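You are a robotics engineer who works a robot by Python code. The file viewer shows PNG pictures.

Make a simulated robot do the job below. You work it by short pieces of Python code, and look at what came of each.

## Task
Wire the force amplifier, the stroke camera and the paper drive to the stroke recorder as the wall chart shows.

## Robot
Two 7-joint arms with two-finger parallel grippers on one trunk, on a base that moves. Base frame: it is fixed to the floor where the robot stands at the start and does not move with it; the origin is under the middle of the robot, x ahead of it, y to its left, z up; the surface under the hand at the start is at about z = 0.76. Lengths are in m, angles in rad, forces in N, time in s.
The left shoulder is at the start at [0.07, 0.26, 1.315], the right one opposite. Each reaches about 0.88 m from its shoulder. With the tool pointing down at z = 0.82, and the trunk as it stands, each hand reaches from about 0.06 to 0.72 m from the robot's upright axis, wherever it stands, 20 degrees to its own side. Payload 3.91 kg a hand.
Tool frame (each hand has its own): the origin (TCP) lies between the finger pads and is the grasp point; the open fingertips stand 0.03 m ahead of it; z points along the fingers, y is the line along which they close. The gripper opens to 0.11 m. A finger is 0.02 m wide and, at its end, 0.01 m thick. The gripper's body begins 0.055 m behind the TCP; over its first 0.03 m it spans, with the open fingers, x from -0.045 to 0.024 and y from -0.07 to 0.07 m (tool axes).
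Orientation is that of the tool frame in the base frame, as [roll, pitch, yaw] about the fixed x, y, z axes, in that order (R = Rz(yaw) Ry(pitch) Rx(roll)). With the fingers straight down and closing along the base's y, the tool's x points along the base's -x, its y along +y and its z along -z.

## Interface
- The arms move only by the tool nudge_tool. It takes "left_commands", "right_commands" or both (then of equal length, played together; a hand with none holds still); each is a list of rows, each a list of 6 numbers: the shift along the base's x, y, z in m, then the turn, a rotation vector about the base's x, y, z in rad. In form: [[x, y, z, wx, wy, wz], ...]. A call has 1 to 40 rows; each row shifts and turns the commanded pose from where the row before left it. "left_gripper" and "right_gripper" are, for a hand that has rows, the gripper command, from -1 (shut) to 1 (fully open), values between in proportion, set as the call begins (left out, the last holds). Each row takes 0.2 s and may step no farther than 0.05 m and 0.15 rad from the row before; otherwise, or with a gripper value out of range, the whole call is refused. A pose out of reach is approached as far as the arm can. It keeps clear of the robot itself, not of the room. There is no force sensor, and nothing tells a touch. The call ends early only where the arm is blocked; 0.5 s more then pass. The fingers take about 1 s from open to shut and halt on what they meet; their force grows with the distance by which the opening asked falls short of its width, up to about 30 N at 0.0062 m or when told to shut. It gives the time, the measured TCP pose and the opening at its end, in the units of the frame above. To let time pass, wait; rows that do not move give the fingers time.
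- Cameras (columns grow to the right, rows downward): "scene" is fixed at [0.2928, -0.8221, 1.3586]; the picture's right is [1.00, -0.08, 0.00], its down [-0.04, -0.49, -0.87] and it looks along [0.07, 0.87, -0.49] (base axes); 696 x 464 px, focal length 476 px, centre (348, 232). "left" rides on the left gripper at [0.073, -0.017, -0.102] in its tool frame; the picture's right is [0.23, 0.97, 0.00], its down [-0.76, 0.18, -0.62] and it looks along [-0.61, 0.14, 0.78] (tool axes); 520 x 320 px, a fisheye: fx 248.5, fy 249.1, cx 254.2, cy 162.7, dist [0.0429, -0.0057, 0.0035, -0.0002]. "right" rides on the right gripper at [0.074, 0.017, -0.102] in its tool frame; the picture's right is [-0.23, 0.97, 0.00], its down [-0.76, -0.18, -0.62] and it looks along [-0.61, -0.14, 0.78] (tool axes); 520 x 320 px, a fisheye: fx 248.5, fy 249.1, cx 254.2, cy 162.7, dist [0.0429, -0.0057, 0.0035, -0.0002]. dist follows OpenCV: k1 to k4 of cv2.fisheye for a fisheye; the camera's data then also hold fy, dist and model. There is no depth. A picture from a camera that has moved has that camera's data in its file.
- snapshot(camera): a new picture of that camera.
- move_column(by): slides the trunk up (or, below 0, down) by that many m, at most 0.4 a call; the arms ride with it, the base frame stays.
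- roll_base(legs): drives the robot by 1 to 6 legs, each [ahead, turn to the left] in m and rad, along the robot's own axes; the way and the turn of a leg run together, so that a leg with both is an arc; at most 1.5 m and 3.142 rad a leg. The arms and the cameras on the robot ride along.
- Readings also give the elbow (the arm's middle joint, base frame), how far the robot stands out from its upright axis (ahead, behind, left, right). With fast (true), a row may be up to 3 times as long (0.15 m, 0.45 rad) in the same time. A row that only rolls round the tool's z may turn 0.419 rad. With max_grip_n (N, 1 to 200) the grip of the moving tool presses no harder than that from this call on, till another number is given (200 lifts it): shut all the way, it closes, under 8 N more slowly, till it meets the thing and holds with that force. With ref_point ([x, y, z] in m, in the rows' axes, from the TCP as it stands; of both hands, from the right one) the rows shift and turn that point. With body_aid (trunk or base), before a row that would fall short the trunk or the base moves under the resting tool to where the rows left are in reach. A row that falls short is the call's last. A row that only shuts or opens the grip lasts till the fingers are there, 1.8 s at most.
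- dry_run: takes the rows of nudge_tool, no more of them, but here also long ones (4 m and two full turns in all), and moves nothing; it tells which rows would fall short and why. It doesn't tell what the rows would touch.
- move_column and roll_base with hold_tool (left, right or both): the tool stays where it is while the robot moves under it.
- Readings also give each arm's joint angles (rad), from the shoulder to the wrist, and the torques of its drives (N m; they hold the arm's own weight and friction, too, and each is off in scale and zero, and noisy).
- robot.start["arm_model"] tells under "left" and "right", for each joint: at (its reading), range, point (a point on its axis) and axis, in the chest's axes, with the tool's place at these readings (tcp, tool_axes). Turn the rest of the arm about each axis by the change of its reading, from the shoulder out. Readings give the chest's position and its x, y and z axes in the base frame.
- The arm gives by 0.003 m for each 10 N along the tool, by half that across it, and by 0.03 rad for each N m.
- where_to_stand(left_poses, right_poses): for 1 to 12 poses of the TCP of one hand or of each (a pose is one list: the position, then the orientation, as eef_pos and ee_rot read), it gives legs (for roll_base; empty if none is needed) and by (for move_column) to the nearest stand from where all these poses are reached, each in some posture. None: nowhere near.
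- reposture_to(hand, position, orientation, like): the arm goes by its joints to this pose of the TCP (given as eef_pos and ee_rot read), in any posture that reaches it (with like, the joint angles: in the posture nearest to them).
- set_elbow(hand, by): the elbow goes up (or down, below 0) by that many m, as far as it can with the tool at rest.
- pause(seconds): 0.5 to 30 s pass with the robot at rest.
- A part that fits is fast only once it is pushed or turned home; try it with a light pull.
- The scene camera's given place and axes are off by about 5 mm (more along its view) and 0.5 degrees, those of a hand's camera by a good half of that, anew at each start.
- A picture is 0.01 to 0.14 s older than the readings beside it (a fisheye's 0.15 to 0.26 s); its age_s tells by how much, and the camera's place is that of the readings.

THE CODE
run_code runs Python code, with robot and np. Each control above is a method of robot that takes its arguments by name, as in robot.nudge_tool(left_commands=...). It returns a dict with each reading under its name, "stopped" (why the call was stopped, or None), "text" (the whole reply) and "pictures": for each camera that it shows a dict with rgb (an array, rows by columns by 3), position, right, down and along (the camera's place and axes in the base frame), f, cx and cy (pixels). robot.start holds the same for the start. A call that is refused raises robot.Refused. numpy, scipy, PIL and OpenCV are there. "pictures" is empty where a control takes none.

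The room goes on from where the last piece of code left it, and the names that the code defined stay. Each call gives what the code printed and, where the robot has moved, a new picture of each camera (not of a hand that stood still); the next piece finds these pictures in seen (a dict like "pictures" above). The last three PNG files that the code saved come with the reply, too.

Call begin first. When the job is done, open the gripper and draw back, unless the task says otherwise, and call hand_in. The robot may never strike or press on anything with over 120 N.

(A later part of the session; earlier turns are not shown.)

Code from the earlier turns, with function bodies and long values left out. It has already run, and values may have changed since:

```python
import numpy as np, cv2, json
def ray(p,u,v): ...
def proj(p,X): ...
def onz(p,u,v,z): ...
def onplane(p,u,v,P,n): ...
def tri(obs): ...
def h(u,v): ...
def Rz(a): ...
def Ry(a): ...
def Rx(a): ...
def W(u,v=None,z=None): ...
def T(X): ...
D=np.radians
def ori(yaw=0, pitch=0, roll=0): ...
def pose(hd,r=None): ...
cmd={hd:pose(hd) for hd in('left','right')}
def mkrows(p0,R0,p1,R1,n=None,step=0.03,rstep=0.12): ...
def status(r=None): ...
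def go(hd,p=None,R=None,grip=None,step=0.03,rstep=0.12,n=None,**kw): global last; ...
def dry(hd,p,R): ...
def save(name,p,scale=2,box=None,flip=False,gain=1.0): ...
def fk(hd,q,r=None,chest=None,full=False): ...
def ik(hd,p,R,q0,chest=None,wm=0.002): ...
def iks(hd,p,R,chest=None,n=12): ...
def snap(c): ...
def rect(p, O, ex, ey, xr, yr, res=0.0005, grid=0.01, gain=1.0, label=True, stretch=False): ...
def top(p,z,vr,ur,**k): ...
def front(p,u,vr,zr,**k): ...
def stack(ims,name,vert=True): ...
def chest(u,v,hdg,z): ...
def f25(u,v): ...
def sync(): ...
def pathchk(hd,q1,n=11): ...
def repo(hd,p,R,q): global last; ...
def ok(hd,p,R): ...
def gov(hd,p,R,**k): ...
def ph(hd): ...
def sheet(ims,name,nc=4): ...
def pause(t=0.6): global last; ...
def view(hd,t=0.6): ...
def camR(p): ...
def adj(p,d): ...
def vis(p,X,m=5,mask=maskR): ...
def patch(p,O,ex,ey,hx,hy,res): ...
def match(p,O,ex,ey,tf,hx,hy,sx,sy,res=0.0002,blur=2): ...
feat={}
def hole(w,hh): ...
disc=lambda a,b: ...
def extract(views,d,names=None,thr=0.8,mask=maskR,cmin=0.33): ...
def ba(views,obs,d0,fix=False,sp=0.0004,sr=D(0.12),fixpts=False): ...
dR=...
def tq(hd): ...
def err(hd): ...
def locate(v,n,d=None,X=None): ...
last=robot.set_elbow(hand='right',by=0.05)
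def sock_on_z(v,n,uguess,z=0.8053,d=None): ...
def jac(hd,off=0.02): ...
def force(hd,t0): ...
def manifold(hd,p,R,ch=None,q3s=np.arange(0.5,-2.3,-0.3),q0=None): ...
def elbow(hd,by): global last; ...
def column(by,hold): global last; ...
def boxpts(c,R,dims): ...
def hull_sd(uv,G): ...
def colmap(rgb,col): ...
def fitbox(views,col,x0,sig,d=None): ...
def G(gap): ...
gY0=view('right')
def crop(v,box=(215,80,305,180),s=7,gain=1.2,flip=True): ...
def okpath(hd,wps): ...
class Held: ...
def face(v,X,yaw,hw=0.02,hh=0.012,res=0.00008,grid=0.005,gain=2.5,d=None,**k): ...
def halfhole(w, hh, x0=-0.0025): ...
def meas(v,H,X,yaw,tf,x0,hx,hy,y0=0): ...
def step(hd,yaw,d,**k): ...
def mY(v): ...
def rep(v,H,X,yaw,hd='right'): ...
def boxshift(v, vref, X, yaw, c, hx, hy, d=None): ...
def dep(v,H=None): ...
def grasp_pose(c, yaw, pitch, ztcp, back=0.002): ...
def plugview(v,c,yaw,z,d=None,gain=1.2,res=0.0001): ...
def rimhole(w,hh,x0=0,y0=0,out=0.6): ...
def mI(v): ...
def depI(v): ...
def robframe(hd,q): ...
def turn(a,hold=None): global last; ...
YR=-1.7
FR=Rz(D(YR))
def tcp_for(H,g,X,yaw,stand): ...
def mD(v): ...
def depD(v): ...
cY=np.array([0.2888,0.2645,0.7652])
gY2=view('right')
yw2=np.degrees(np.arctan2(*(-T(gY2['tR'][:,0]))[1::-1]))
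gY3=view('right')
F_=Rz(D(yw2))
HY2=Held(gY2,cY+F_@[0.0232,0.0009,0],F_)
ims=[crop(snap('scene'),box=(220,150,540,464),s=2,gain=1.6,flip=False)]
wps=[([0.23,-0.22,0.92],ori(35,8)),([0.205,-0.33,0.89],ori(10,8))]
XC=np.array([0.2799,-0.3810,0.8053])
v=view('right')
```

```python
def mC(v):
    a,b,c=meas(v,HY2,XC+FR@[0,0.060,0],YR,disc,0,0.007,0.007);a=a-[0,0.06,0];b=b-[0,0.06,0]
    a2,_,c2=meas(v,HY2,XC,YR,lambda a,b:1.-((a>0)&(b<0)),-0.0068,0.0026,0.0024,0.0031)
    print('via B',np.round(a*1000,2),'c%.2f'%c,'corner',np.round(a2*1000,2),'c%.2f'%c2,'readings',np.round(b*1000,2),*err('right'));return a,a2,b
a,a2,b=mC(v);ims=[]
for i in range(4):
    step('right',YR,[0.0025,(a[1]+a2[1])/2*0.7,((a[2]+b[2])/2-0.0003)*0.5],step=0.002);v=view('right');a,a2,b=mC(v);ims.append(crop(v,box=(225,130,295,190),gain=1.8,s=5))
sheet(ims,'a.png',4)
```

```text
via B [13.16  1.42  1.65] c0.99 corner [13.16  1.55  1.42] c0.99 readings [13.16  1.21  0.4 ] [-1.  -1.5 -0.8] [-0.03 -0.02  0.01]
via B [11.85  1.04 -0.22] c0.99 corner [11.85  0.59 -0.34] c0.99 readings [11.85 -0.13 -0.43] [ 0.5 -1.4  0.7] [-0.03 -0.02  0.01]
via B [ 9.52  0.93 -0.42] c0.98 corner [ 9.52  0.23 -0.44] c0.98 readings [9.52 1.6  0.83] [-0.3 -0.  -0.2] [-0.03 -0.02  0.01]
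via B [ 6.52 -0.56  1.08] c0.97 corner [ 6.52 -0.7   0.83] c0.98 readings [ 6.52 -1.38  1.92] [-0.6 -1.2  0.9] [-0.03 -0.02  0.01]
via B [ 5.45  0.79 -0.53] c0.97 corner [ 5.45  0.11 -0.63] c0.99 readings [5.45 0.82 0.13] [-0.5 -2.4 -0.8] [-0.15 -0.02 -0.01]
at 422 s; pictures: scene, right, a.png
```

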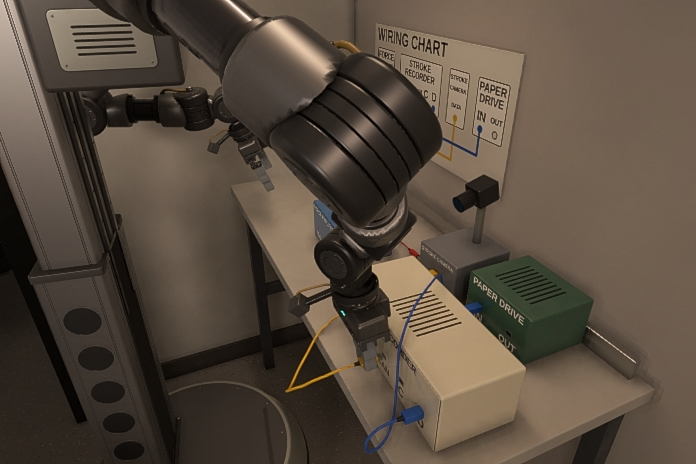

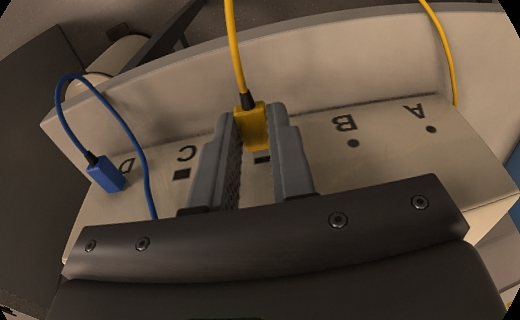

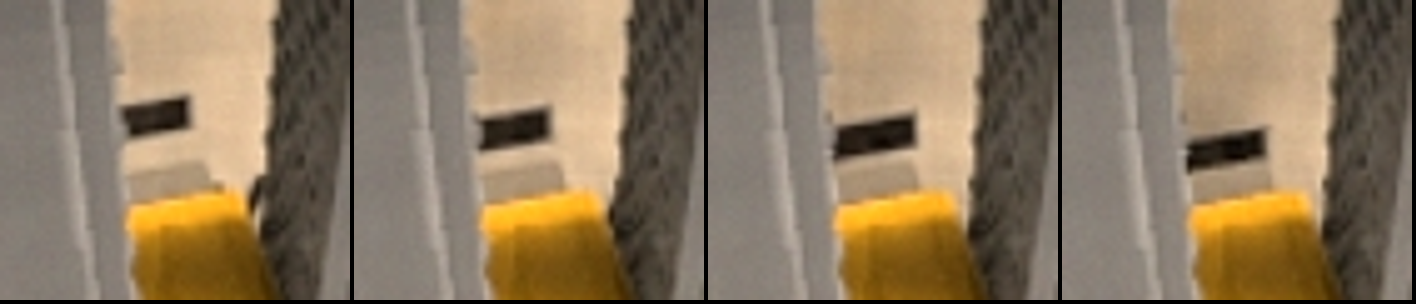

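```python
t0=tq('right');vref=v;ims=[]
def depC(v):
    b,F=rep(v,HY2,XC,YR);s_=boxshift(v,vref,XC,YR,(0.06,-0.012),0.014,0.018);print('   box',*s_,'depth',round(-b[0]*1000-s_[1],1));return b,F
for dd in ([0.002,0.0002,-0.0001],[0.002,0,0],[0.002,0,0],[0.002,0,0]):
    step('right',YR,dd,step=0.001);v=view('right');b,F=depC(v);ims.append(crop(v,box=(225,130,295,190),gain=1.8,s=5))
    if F[0]>5:break
sheet(ims,'a.png',4)
```

```text
to socket [ 2.64  1.21 -0.38] F [0.2 0.  0.1] err [-1.  -2.1  1. ] [-0.03 -0.02  0.01]
   box 0.98 0.2 -0.6 depth -2.8
to socket [0.29 0.59 0.59] F [ 0.8 -0.9  2.9] err [-0.7 -1.1  0.5] [-0.03  0.09  0.01]
   box 0.99 0.5 -0.3 depth -0.8
to socket [-1.36  0.79  1.06] F [ 3.  -0.9  6.7] err [-1.3 -3.6 -0.2] [-0.08  0.44 -0.17]
   box 0.99 0.8 0.0 depth 0.6
to socket [-0.7  -0.04  0.53] F [ 4.5 -0.7  4.2] err [-1.9 -1.7 -1.2] [-0.14  0.33 -0.01]
   box 0.98 -0.1 1.2 depth 0.8
at 427 s; pictures: scene, right, a.png
```

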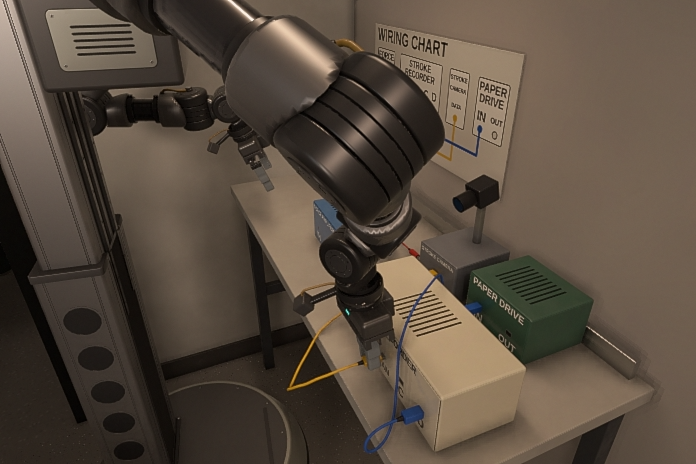

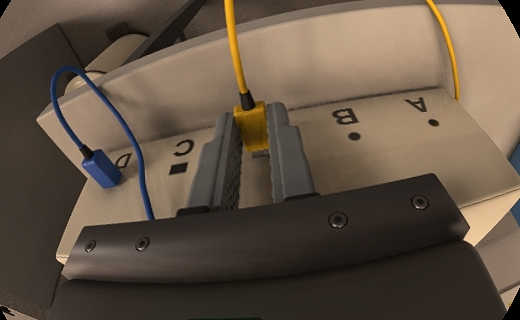

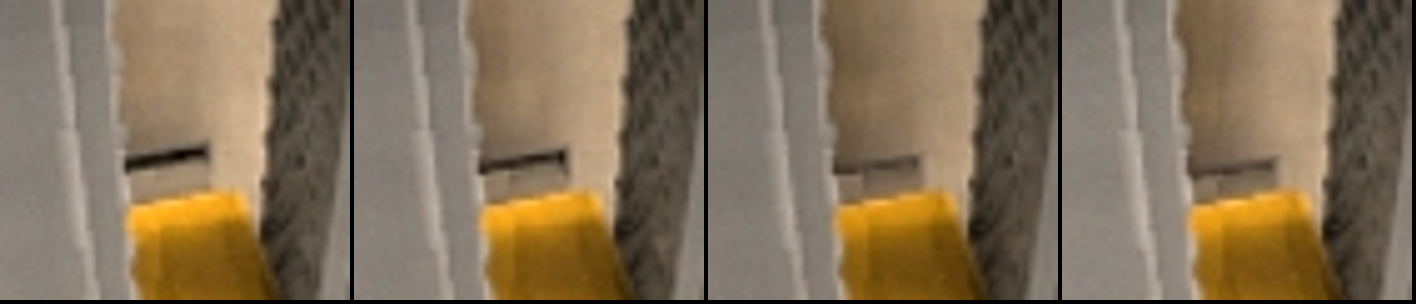

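```python
ims=[]
for i in range(8):
    step('right',YR,[0.002,0,-0.0001],step=0.001);v=view('right');b,F=depC(v);ims.append(crop(v,box=(225,130,295,190),gain=1.8,s=5))
    if F[0]>17:break
sheet(ims,'a.png',4)
```

```text
to socket [-1.93  0.1   0.66] F [ 6.3 -0.9  6.5] err [-3.4 -1.6 -1.1] [-0.25  0.5   0.03]
   box 0.99 0.5 0.9 depth 1.4
to socket [-3.89  1.28 -0.58] F [ 8.2 -2.2  7.8] err [-5.8 -2.1 -0.1] [-0.24  0.62  0.03]
   box 0.99 2.3 0.0 depth 1.6
to socket [-3.98 -0.51  0.82] F [10.2 -3.5 10.1] err [-6.8 -1.2  0.7] [-0.13  0.73 -0.01]
   box 0.97 0.8 1.5 depth 3.2
to socket [-4.36  0.79 -0.39] F [11.9 -2.7 12. ] err [-8.  -2.4 -0.3] [-0.24  0.85 -0.02]
   box 0.98 1.4 0.6 depth 3.0
to socket [-8.1   0.27  0.02] F [ 9.8 -3.3  9.7] err [-5.5 -1.4  0.9] [-0.13  0.73 -0.01]
   box 0.97 1.1 0.9 depth 7.0
to socket [-8.57 -0.1   0.41] F [11.8 -4.2 11.9] err [-7.  -2.1  0.5] [-0.01  0.84  0.01]
   box 0.96 1.1 1.2 depth 7.5
to socket [-8.74  1.09  1.32] F [15.2 -4.5 14.5] err [-8.9 -2.1  0.6] [-0.07  0.9   0.17]
   box 0.97 0.5 -0.3 depth 8.2
to socket [-7.53 -0.08 -0.19] F [18.1 -5.1 16.9] err [-10.8  -2.1   0.8] [-0.    1.13  0.29]
   box 0.96 0.5 1.5 depth 7.0
at 438 s; pictures: scene, right, a.png
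```

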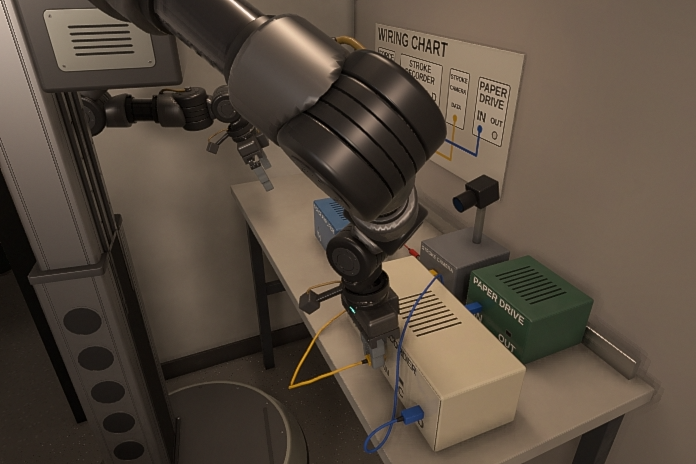

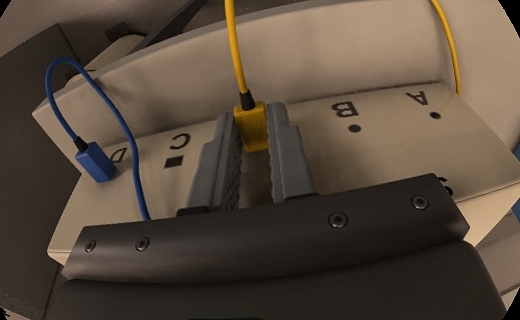

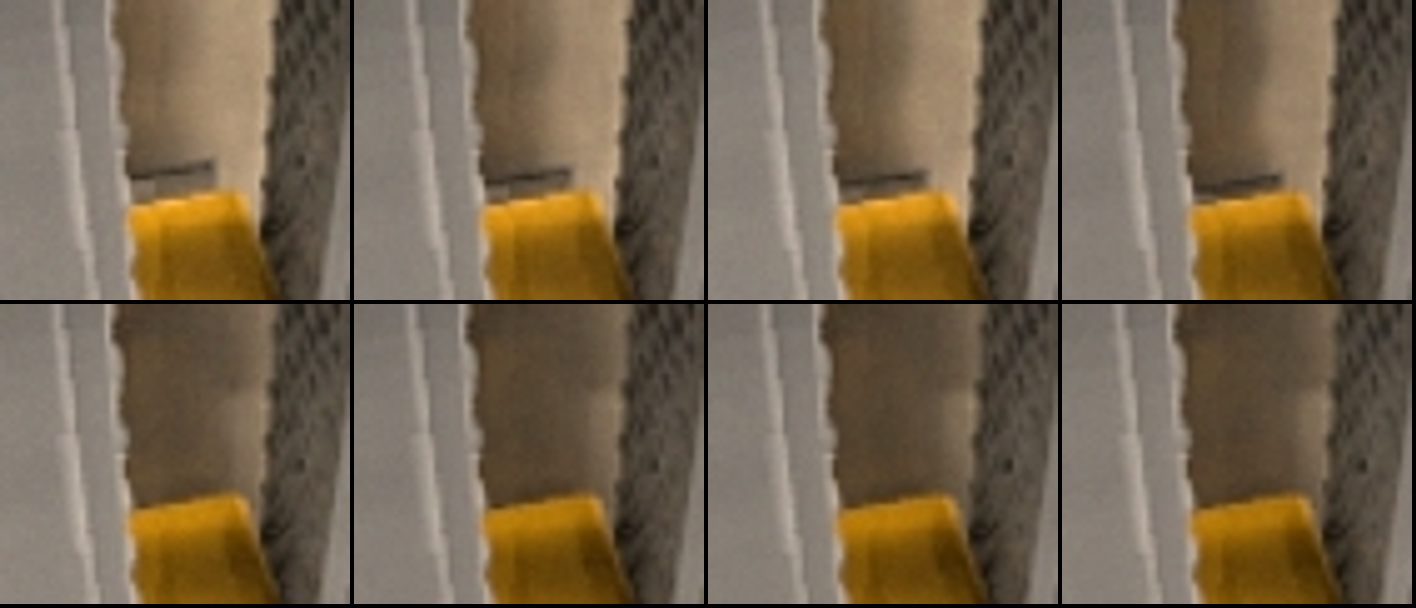

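```python
e=err('right')[0]@FR/1000
step('right',YR,[e[0]+0.001,0,0.0005],step=0.002);v=view('right');depC(v)
for i in range(5):
    step('right',YR,[-0.0012,0,0],step=0.001);v=view('right');b,F=depC(v)
    if F[0]<-3:break
step('right',YR,[0.008,0,0],step=0.002);v=view('right');depC(v)
step('right',YR,[-0.005,0,0],step=0.002)
go('right',grip=G(0.030),n=4)
v1=view('right')
step('right',YR,[-0.004,0,0.035],step=0.006)
go('right',[0.255,-0.375,0.935],ori(YR,0),step=0.012)
v3=view('right')
stack([crop(v1,gain=1.8),top(adj(v3,dR),0.810,(-0.43,-0.33),(0.2,0.3),res=0.0002,gain=1.4)],'a.png',False)
```

```text
to socket [-7.9   0.11  0.31] F [ 2.2 -3.   8. ] err [-1.6 -2.3 -0.1] [0.04 0.15 0.13]
   box 0.96 0.2 0.9 depth 7.7
to socket [-7.85  0.09  0.28] F [ 1.3 -1.7  5.9] err [-0.4 -2.4 -0.1] [-0.03  0.15  0.12]
   box 0.96 0.2 0.9 depth 7.7
to socket [-8.27  0.58  0.47] F [-1.4 -1.2  2.8] err [ 0.7 -2.4 -0.2] [ 0.2  -0.08  0.15]
   box 0.96 0.5 0.3 depth 7.8
to socket [-8.35  0.56  0.42] F [-3.4 -0.3  1.9] err [ 1.8 -2.4 -0.3] [ 0.08 -0.2   0.14]
   box 0.96 0.5 0.3 depth 7.9
to socket [-7.92  0.47  0.67] F [ 7.8 -3.2 12.2] err [-5.8 -2.2  0.1] [0.05 0.66 0.13]
   box 0.96 -0.1 0.3 depth 8.0
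at 452 s; pictures: scene, right, a.png
```

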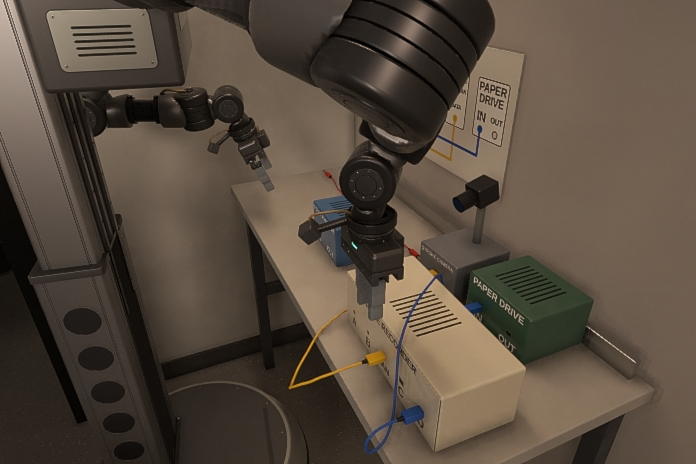

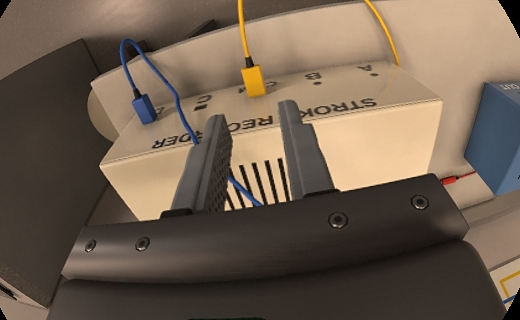

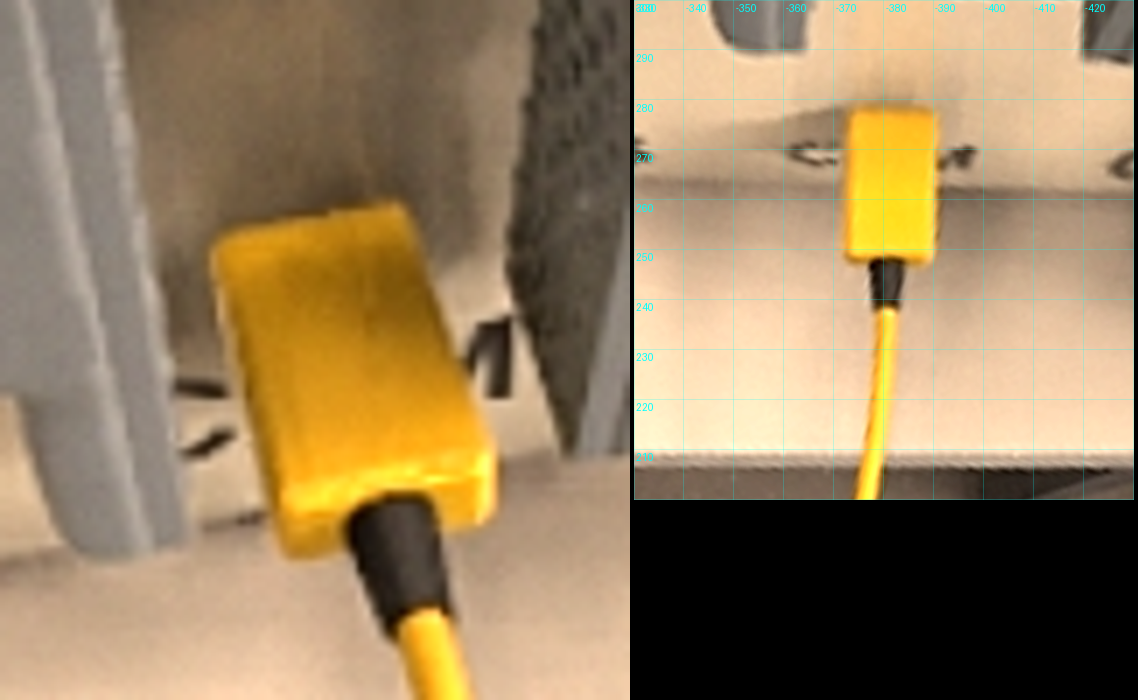

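```python
go('right',[0.27,-0.30,0.96],ori(15,5),grip=1)
AV=[]
for p,R in (([0.29,-0.10,0.92],ori(40,10)),([0.27,-0.04,0.85],ori(35,10)),([0.275,0.0,0.85],ori(20,8)),([0.27,0.03,0.90],ori(45,10))):
    v=gov('right',p,R);ph('right')
    if v:AV.append(v)
sheet([front(adj(v,dR),0.338,(-0.07,0.12),(0.755,0.87),res=0.0003,grid=0.02,gain=1.6) for v in AV],'a.png',2)
```

```text
right [ 0.2882 -0.1016  0.9214] [1.162, 0.185, -1.925, 1.983, -1.21, -0.675, 2.433] elb [ 0.32 -0.35  1.23]
right [ 0.269  -0.0409  0.8498] [0.988, 0.037, -1.976, 1.719, -1.091, -0.77, 2.384] elb [ 0.29 -0.29  1.18]
right [ 0.275  -0.0006  0.8504] [0.942, -0.094, -1.909, 1.573, -1.223, -0.756, 2.686] elb [ 0.29 -0.24  1.17]
right [0.2692 0.0275 0.9002] [1.059, -0.152, -1.92, 1.709, -1.253, -0.672, 2.436] elb [ 0.32 -0.22  1.21]
at 461 s; pictures: scene, right, a.png
```

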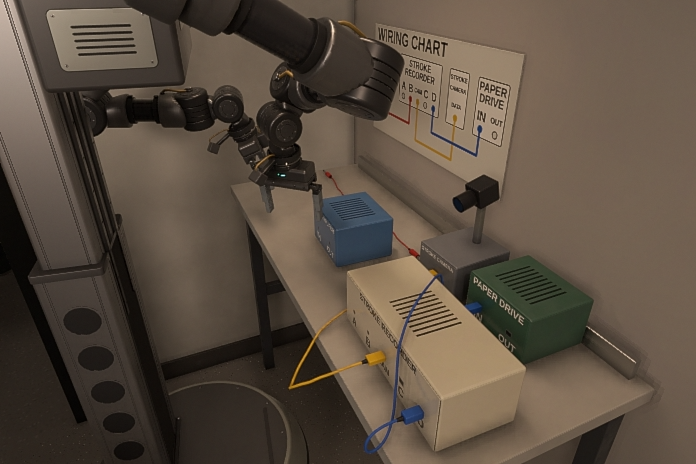

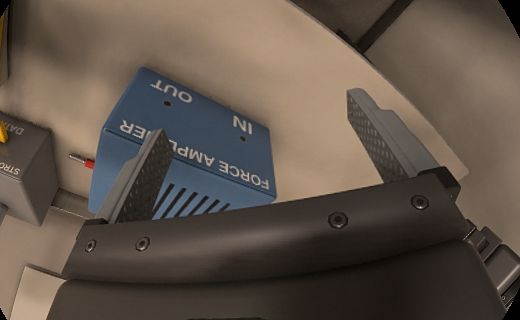

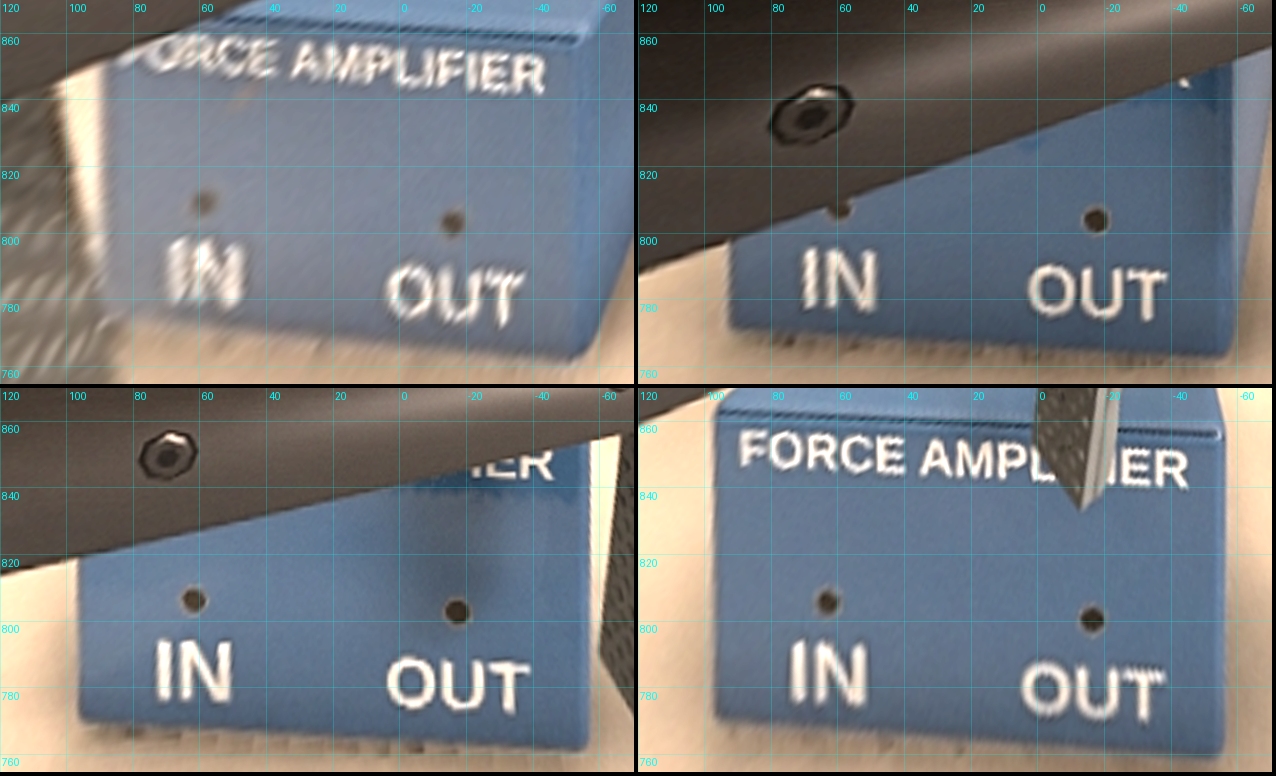

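```python
disc2=lambda a,b:1.-(np.hypot(a,b)<0.0036)
feat['aOUT']=dict(X=np.array([0.3362,-0.0165,0.8053]),ex=[0,1,0],ey=[0,0,1],tf=disc2,h=(0.0065,0.0065),s=(0.006,0.006))
feat['aIN']=dict(X=np.array([0.339,0.063,0.8053]),ex=[0,1,0],ey=[0,0,1],tf=disc2,h=(0.0065,0.0065),s=(0.006,0.006))
obs=extract(AV,dR,names=['aOUT','aIN'],thr=0.6,cmin=0.25);print([(o[0],o[1]) for o in obs])
_,pts,e=ba(AV,obs,dR,fix=True)
for n,(X,sd,c) in pts.items(): print(n,X,sd*1000,c)
for i,n,uv in obs: print(i,n,T(onz(adj(AV[i],dR),*uv,0.8053)))
v=gov('right',[0.40,-0.10,0.94],ori(30,5));ph('right')
stack([top(adj(v,dR),0.768,(-0.18,0.0),(0.44,0.58),res=0.0003,grid=0.01,gain=1.4),top(adj(v,dR),0.862,(-0.18,0.0),(0.40,0.54),res=0.0003,grid=0.01,gain=1.4)],'a.png',False)
```

```text
[(0, 'aOUT'), (0, 'aIN'), (1, 'aOUT'), (2, 'aOUT'), (2, 'aIN'), (3, 'aOUT'), (3, 'aIN')]
rms 0.04430711408760485 d [0.3513 0.8019 4.5591] [-0.1907  0.0087 -0.0534] sd [0.001 0.001 0.001] [0.0001 0.0001 0.0001]
pose noise [0.2469 0.1956 0.0143] [0.0701 0.0982 0.0204]
aIN [0.3404 0.0632 0.8043] [1.3631 1.0968 1.4358] 3
aOUT [ 0.3366 -0.0171  0.8042] [1.0409 0.4933 1.1045] 4
0 aOUT [ 0.3365 -0.0174  0.8053]
0 aIN [0.3404 0.0628 0.8053]
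1 aOUT [ 0.3364 -0.0181  0.8053]
2 aOUT [ 0.3353 -0.0172  0.8053]
2 aIN [0.3392 0.0625 0.8053]
3 aOUT [ 0.3343 -0.0165  0.8053]
3 aIN [0.3382 0.0632 0.8053]
right [ 0.4005 -0.1018  0.9409] [1.278, 0.124, -1.847, 1.62, -1.201, -0.37, 2.335] elb [ 0.34 -0.33  1.28]
at 463 s; pictures: scene, right, a.png
```

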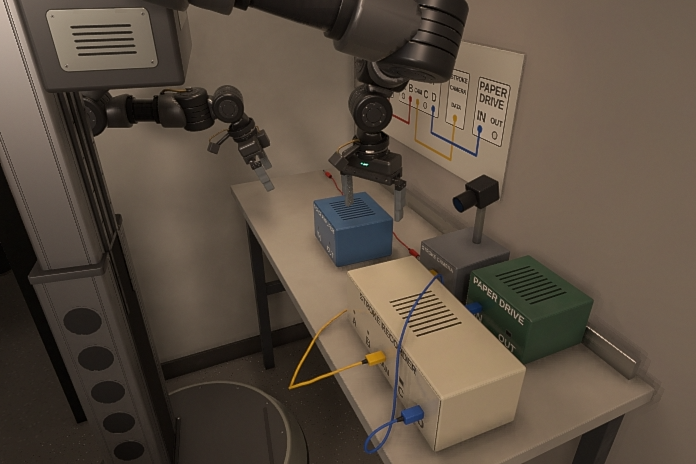

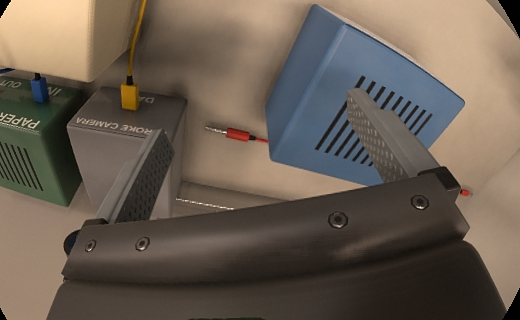

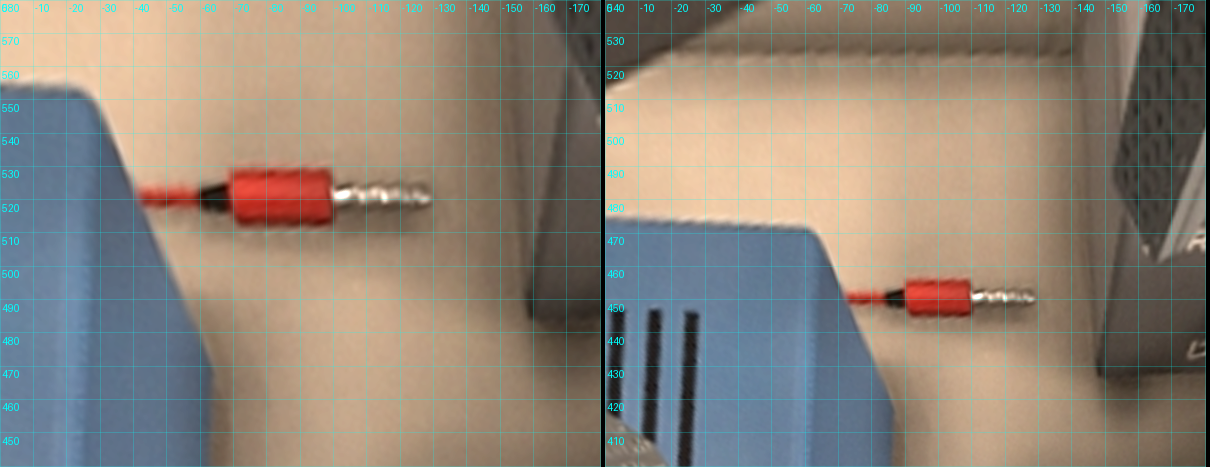

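```python
XA=np.array([0.3360,-0.0172,0.8053]);YA=-2.8;FA=Rz(D(YA))
wps=[([0.33,-0.25,1.0],ori(10,10)),([0.32,-0.47,1.02],ori(-20,20))]
assert okpath('right',wps)
for p,R in wps: go('right',p,R)
ph('right')
pt=[0.31,-0.45,1.0];Rt=ori(-50,22)
q,e,m=ik('right',W(pt),Rt,np.array([0.1,0.3,-0.2,2.0,0.2,-1.8,0.5]));print(q,e,m);pathchk('right',q)
```

```text
right [ 0.3193 -0.4727  1.0205] [1.429, 1.175, -1.908, 2.135, -1.002, -0.595, 2.578] elb [ 0.1  -0.61  1.36]
[-0.0213  0.3985 -0.0937  2.1736  0.372  -1.8673  0.5182] 2.3659028989125145e-05 0.13980256468339158
  tcp [ 0.32 -0.47  1.02] elb [ 0.1  -0.62  1.36] wr [ 0.26 -0.45  1.2 ] z [ 0.32 -0.12 -0.94]
  tcp [ 0.38 -0.42  1.03] elb [ 0.12 -0.61  1.33] wr [ 0.28 -0.41  1.2 ] z [ 0.51 -0.05 -0.86]
  tcp [ 0.42 -0.37  1.05] elb [ 0.14 -0.59  1.3 ] wr [ 0.3  -0.37  1.2 ] z [ 0.65  0.01 -0.76]
  tcp [ 0.46 -0.33  1.08] elb [ 0.15 -0.58  1.27] wr [ 0.31 -0.33  1.2 ] z [ 0.76  0.03 -0.64]
  tcp [ 0.48 -0.31  1.1 ] elb [ 0.15 -0.56  1.23] wr [ 0.32 -0.31  1.21] z [ 0.84  0.   -0.55]
  tcp [ 0.49 -0.31  1.12] elb [ 0.14 -0.54  1.19] wr [ 0.33 -0.29  1.22] z [ 0.86 -0.08 -0.5 ]
  tcp [ 0.49 -0.33  1.13] elb [ 0.12 -0.51  1.15] wr [ 0.33 -0.29  1.22] z [ 0.84 -0.19 -0.51]
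  tcp [ 0.47 -0.36  1.11] elb [ 0.1  -0.49  1.12] wr [ 0.33 -0.3   1.22] z [ 0.76 -0.29 -0.58]
  tcp [ 0.44 -0.4   1.08] elb [ 0.07 -0.46  1.09] wr [ 0.32 -0.33  1.22] z [ 0.62 -0.36 -0.69]
  tcp [ 0.38 -0.43  1.04] elb [ 0.03 -0.43  1.06] wr [ 0.3  -0.36  1.2 ] z [ 0.44 -0.36 -0.82]
  tcp [ 0.31 -0.45  1.  ] elb [-0.01 -0.4   1.05] wr [ 0.26 -0.4   1.18] z [ 0.24 -0.29 -0.93]
at 467 s; pictures: scene, right
```

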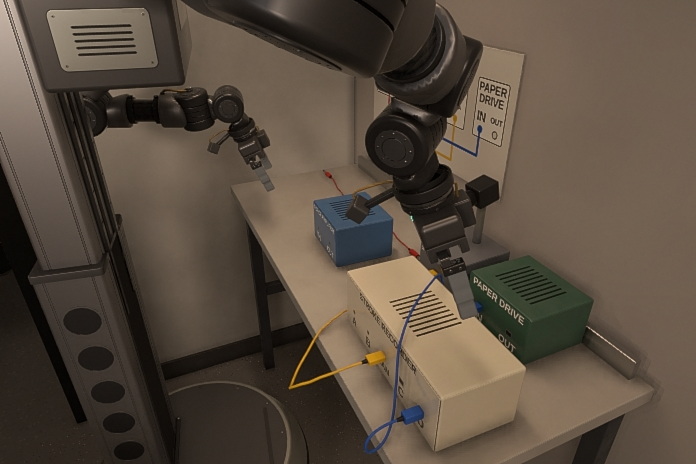

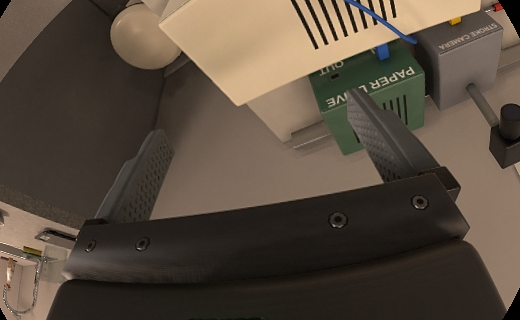

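```python
go('right',grip=G(0.036),n=3)
try:
    repo('right',pt,Rt,q)
except robot.Refused as ex: print('refused',ex)
```

```text
left T [0.2707 0.2592 0.8968] ypr [-16.1  21.3   5.9] gap 0.1099 err mm [0.5 0.7 0. ] q [-0.618, 0.147, -0.035, 2.292, 0.049, -1.295, -0.005] elb [-0.1023  0.3421  1.0724]
right T [ 0.3103 -0.4498  1.0008] ypr [-49.8  22.2  -0. ] gap 0.0352 err mm [0.3 0.2 0.8] q [-0.026, 0.389, -0.08, 2.171, 0.351, -1.859, 0.522] elb [-0.0147 -0.3968  1.0453]
at 473 s; pictures: scene, right
```

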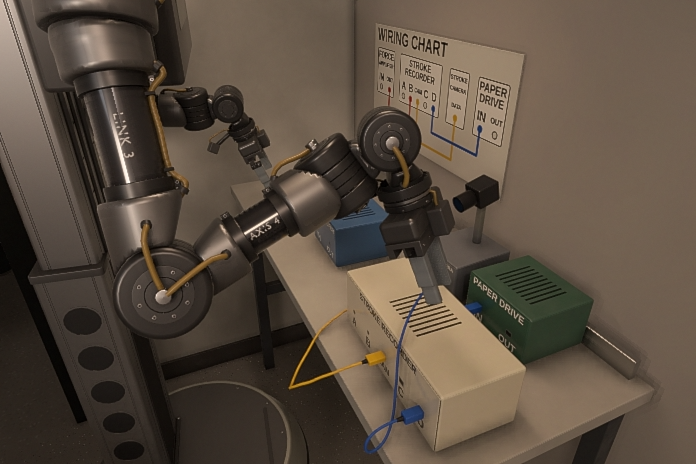

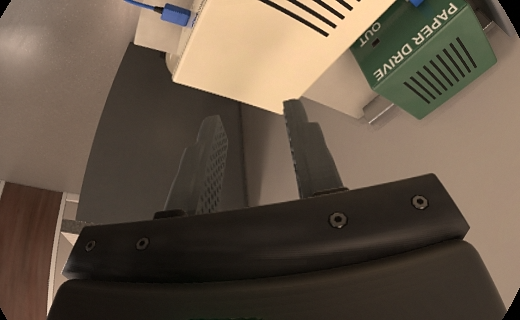

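```python
for hdg in(-10,0,8):
  for zc in(1.33,1.36,1.39):
    print(hdg,zc)
    for p,y in(([0.52,-0.086,0.79],-75),([0.50,-0.10,0.87],-75),([0.26,-0.017,0.83],-3),([0.32,-0.017,0.83],-3)):
        q,e,m=ik('right',W(p),ori(y,0),np.array([0.4,-0.1,-0.5,1.2,0,-1.5,0.3-D(y)]),chest(-0.038,0.012,hdg,zc));print('    ',p,np.round(q,2),'e%.3f m%.2f'%(e,m))
```

```text
-10 1.33
     [0.52, -0.086, 0.79] [ 0.67 -0.24 -0.41  0.71 -0.44 -1.39  2.04] e0.000 m0.16
     [0.5, -0.1, 0.87] [ 0.53 -0.24 -0.52  1.19  0.39 -1.78  1.31] e0.000 m0.16
     [0.26, -0.017, 0.83] [ 0.12 -0.01 -1.05  1.8   0.32 -1.89  0.62] e0.000 m0.12
     [0.32, -0.017, 0.83] [ 0.2  -0.1  -0.95  1.64  0.39 -1.86  0.45] e0.000 m0.15
-10 1.36
     [0.52, -0.086, 0.79] [ 0.7  -0.27 -0.44  0.53 -0.29 -1.26  1.92] e0.000 m0.13
     [0.5, -0.1, 0.87] [ 0.51 -0.24 -0.44  1.12  0.14 -1.68  1.49] e0.000 m0.16
     [0.26, -0.017, 0.83] [ 0.09 -0.02 -1.03  1.71  0.32 -1.79  0.59] e0.000 m0.22
     [0.32, -0.017, 0.83] [ 0.17 -0.11 -0.91  1.55  0.36 -1.76  0.44] e0.000 m0.25
-10 1.39
     [0.52, -0.086, 0.79] [ 0.79 -0.36 -0.33  0.19 -0.   -1.04  1.62] e0.004 m0.04
     [0.5, -0.1, 0.87] [ 0.53 -0.23 -0.37  1.01 -0.27 -1.58  1.84] e0.000 m0.17
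     [0.26, -0.017, 0.83] [ 0.06 -0.03 -0.98  1.62  0.28 -1.69  0.59] e0.000 m0.32
     [0.32, -0.017, 0.83] [ 0.14 -0.13 -0.84  1.47  0.18 -1.66  0.54] e0.000 m0.27
0 1.33
     [0.52, -0.086, 0.79] [ 0.47 -0.14 -0.27  1.08 -0.13 -1.57  1.74] e0.000 m0.26
     [0.5, -0.1, 0.87] [ 0.45 -0.07 -0.47  1.41  0.47 -1.88  1.31] e0.000 m0.13
     [0.26, -0.017, 0.83] [ 0.07  0.08 -0.97  1.91  0.33 -1.9   0.71] e0.000 m0.11
     [0.32, -0.017, 0.83] [ 0.15  0.01 -0.86  1.78  0.39 -1.89  0.54] e0.000 m0.12
0 1.36
     [0.52, -0.086, 0.79] [ 0.51 -0.11 -0.28  0.93 -0.34 -1.45  1.94] e0.000 m0.29
     [0.5, -0.1, 0.87] [ 0.43 -0.1  -0.44  1.33  0.49 -1.78  1.27] e0.000 m0.22
     [0.26, -0.017, 0.83] [ 0.04  0.08 -0.96  1.83  0.35 -1.8   0.67] e0.000 m0.20
     [0.32, -0.017, 0.83] [ 0.12 -0.   -0.84  1.69  0.4  -1.79  0.5 ] e0.000 m0.22
0 1.39
     [0.52, -0.086, 0.79] [ 0.55 -0.11 -0.33  0.77 -0.34 -1.31  1.98] e0.000 m0.29
     [0.5, -0.1, 0.87] [ 0.41 -0.12 -0.38  1.25  0.38 -1.68  1.32] e0.000 m0.28
     [0.26, -0.017, 0.83] [ 0.01  0.06 -0.93  1.74  0.35 -1.71  0.63] e0.000 m0.30
     [0.32, -0.017, 0.83] [ 0.09 -0.03 -0.8   1.6   0.37 -1.69  0.48] e0.000 m0.32
8 1.33
     [0.52, -0.086, 0.79] [ 0.38 -0.07 -0.25  1.25  0.39 -1.64  1.32] e0.000 m0.33
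     [0.5, -0.1, 0.87] [ 0.36  0.03 -0.35  1.58  0.42 -1.94  1.38] e0.000 m0.07
     [0.26, -0.017, 0.83] [ 0.02  0.16 -0.92  2.    0.35 -1.9   0.78] e0.000 m0.10
     [0.32, -0.017, 0.83] [ 0.08  0.09 -0.78  1.89  0.39 -1.9   0.6 ] e0.000 m0.11
8 1.36
     [0.52, -0.086, 0.79] [ 0.37 -0.06 -0.16  1.16 -0.03 -1.54  1.66] e0.000 m0.34
     [0.5, -0.1, 0.87] [ 0.34  0.01 -0.35  1.5   0.47 -1.84  1.32] e0.000 m0.16
     [0.26, -0.017, 0.83] [-0.01  0.15 -0.9   1.92  0.37 -1.8   0.74] e0.000 m0.20
     [0.32, -0.017, 0.83] [ 0.05  0.08 -0.77  1.8   0.42 -1.8   0.55] e0.000 m0.20
8 1.39
     [0.52, -0.086, 0.79] [ 0.4  -0.04 -0.17  1.03 -0.24 -1.43  1.86] e0.000 m0.37
     [0.5, -0.1, 0.87] [ 0.33 -0.02 -0.32  1.41  0.51 -1.75  1.26] e0.000 m0.26
     [0.26, -0.017, 0.83] [-0.04  0.13 -0.87  1.82  0.39 -1.71  0.68] e0.000 m0.30
     [0.32, -0.017, 0.83] [ 0.03  0.05 -0.73  1.71  0.43 -1.71  0.5 ] e0.000 m0.30
at 473 s; pictures: none, as the robot has not moved
```

```python
turn(13)
wps=[([0.40,-0.20,0.96],ori(-55,15)),([0.44,-0.11,0.91],ori(-70,5)),([0.515,-0.088,0.86],ori(-75,0))]
assert okpath('right',wps+[([0.5195,-0.086,0.791],ori(-75,0))])
RV=[]
for p,R in wps:
    go('right',p,R,step=0.02);RV.append(view('right'));ph('right')
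sheet([top(adj(v,dR),0.767,(-0.14,-0.05),(0.49,0.55),res=0.00014,grid=0.01,gain=1.4) for v in RV[1:]],'a.png',2)
```

```text
None
[-0.0377, 0.0003, 0.4]
left [0.2066 0.3206 0.8968] [-0.618, 0.134, -0.019, 2.292, 0.024, -1.295, 0.0] elb [-0.17  0.32  1.07]
right [ 0.4049 -0.3609  0.9993] [-0.024, 0.389, -0.082, 2.173, 0.351, -1.862, 0.524] elb [ 0.08 -0.38  1.05]
right [ 0.4011 -0.1995  0.9605] [0.129, 0.244, -0.438, 2.033, 0.044, -2.011, 1.396] elb [ 0.13 -0.32  1.03]
right [ 0.4413 -0.109   0.9115] [0.244, 0.03, -0.457, 1.669, 0.15, -1.894, 1.569] elb [ 0.17 -0.24  1.03]
right [ 0.5164 -0.0873  0.8609] [0.408, -0.113, -0.281, 1.204, 0.171, -1.63, 1.497] elb [ 0.22 -0.18  1.06]
at 482 s; pictures: scene, right, left, a.png
```

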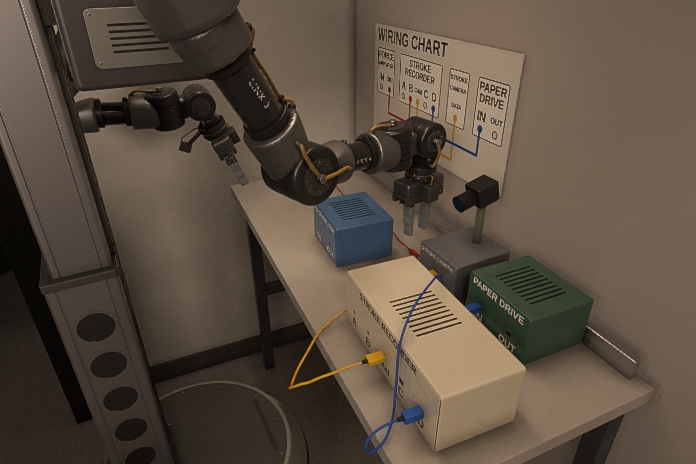

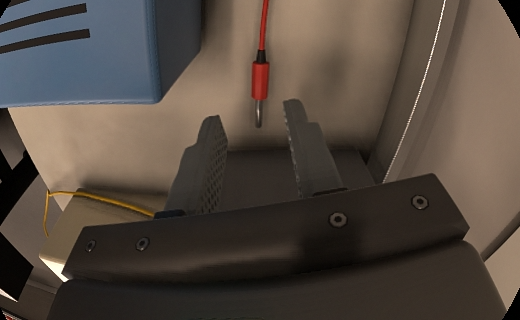

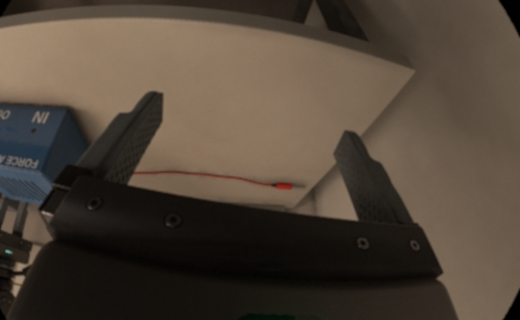

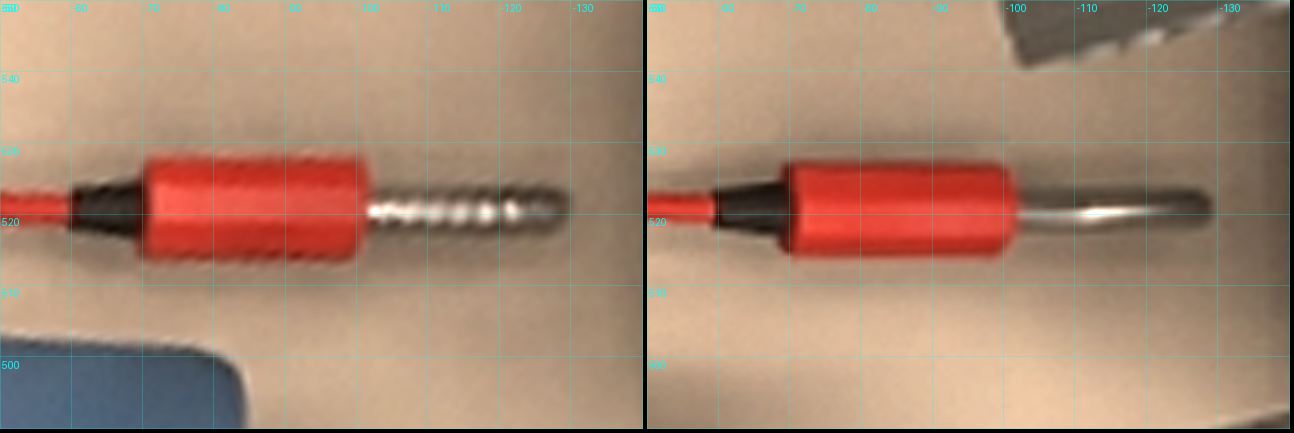

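```python
go('right',[0.5205,-0.0842,0.82],ori(-76,0),step=0.01);pause(0.5);e=err('right')[0]/1000;print(e);t0=tq('right')
for z in(0.808,0.802,0.796,0.7912):
    go('right',np.array([0.5205,-0.0842,z])-e*[1,1,0.5],step=0.004);pause(0.5);print(T(pose('right')[0]),*err('right'),force('right',t0))
    if err('right')[0][2]-e[2]*1000>3:break
v=view('right')
stack([crop(v,s=6),plugview(v,[0.5205,-0.0847],-76,0.7668)],'a.png',False)
```

```text
[0.002  0.0025 0.0014]
[ 0.5196 -0.0863  0.8082] [1.1 0.4 0.9] [-0.09  0.37 -0.18] [-0.  -0.4 -0.9]
[ 0.5202 -0.0853  0.8028] [1.7 1.4 1.5] [-0.09  0.37 -0.18] [-0.1 -0.4 -0. ]
[ 0.5194 -0.0855  0.7959] [0.9 1.2 0.6] [-0.09  0.37 -0.18] [-0.1 -0.  -0.5]
[ 0.5202 -0.0857  0.7906] [1.7 1.  0.1] [-0.09  0.37 -0.18] [-0.2 -0.3 -0.5]
at 491 s; pictures: scene, right, a.png
```

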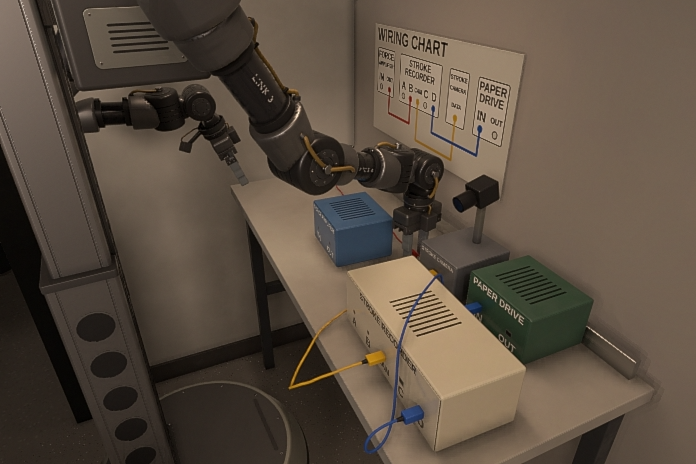

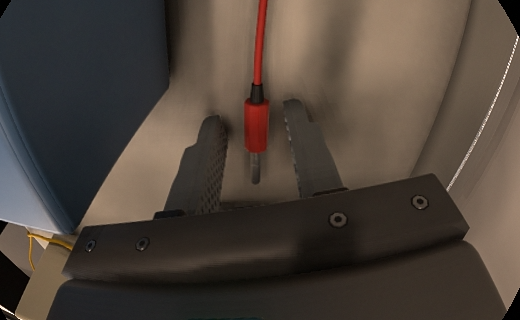

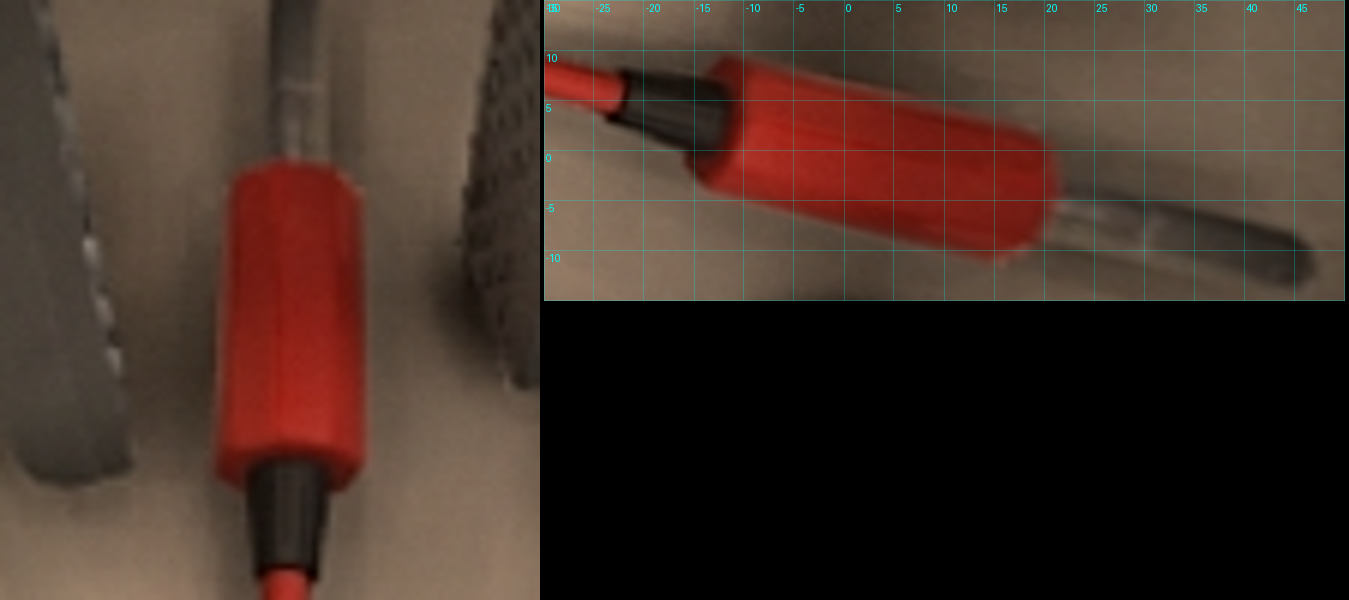

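```python
go('right',grip=G(0.022),n=3)
go('right',grip=G(0.015),n=3)
go('right',grip=-1,n=4)
gR0=view('right');print(T(pose('right')[0]),last['right_finger_gap'])
ywR=np.degrees(np.arctan2(*(-T(gR0['tR'][:,0]))[1::-1]));print(ywR)
gR0b=view('right');print(T(gR0['position']),T(gR0b['position']),T(v['position']),T(gR0['tp']+gR0['tR']@[0.074,0.017,-0.102]))
cR=np.array([0.5205,-0.0857,0.7668])
stack([plugview(gR0,cR,ywR,0.7668,gain=1.8),plugview(gR0b,cR,ywR,0.7668,gain=1.8)],'b.png')
go('right',T(cmd['right'][0])+[0.0,-0.004,0.05],step=0.008)
gR1=view('right');print(last['right_finger_gap'])
sheet([crop(w,box=(215,75,305,200),s=5,gain=1.8) for w in(gR0,gR1)],'a.png',2)
```

```text
[ 0.5202 -0.0855  0.7904] 0.0128
-76.1838204722291
[ 0.5189 -0.0107  0.8935] [ 0.5189 -0.0107  0.8935] [ 0.5188 -0.0109  0.8937] [ 0.5197 -0.0094  0.8923]
0.0128
at 497 s; pictures: scene, right, b.png, a.png
```

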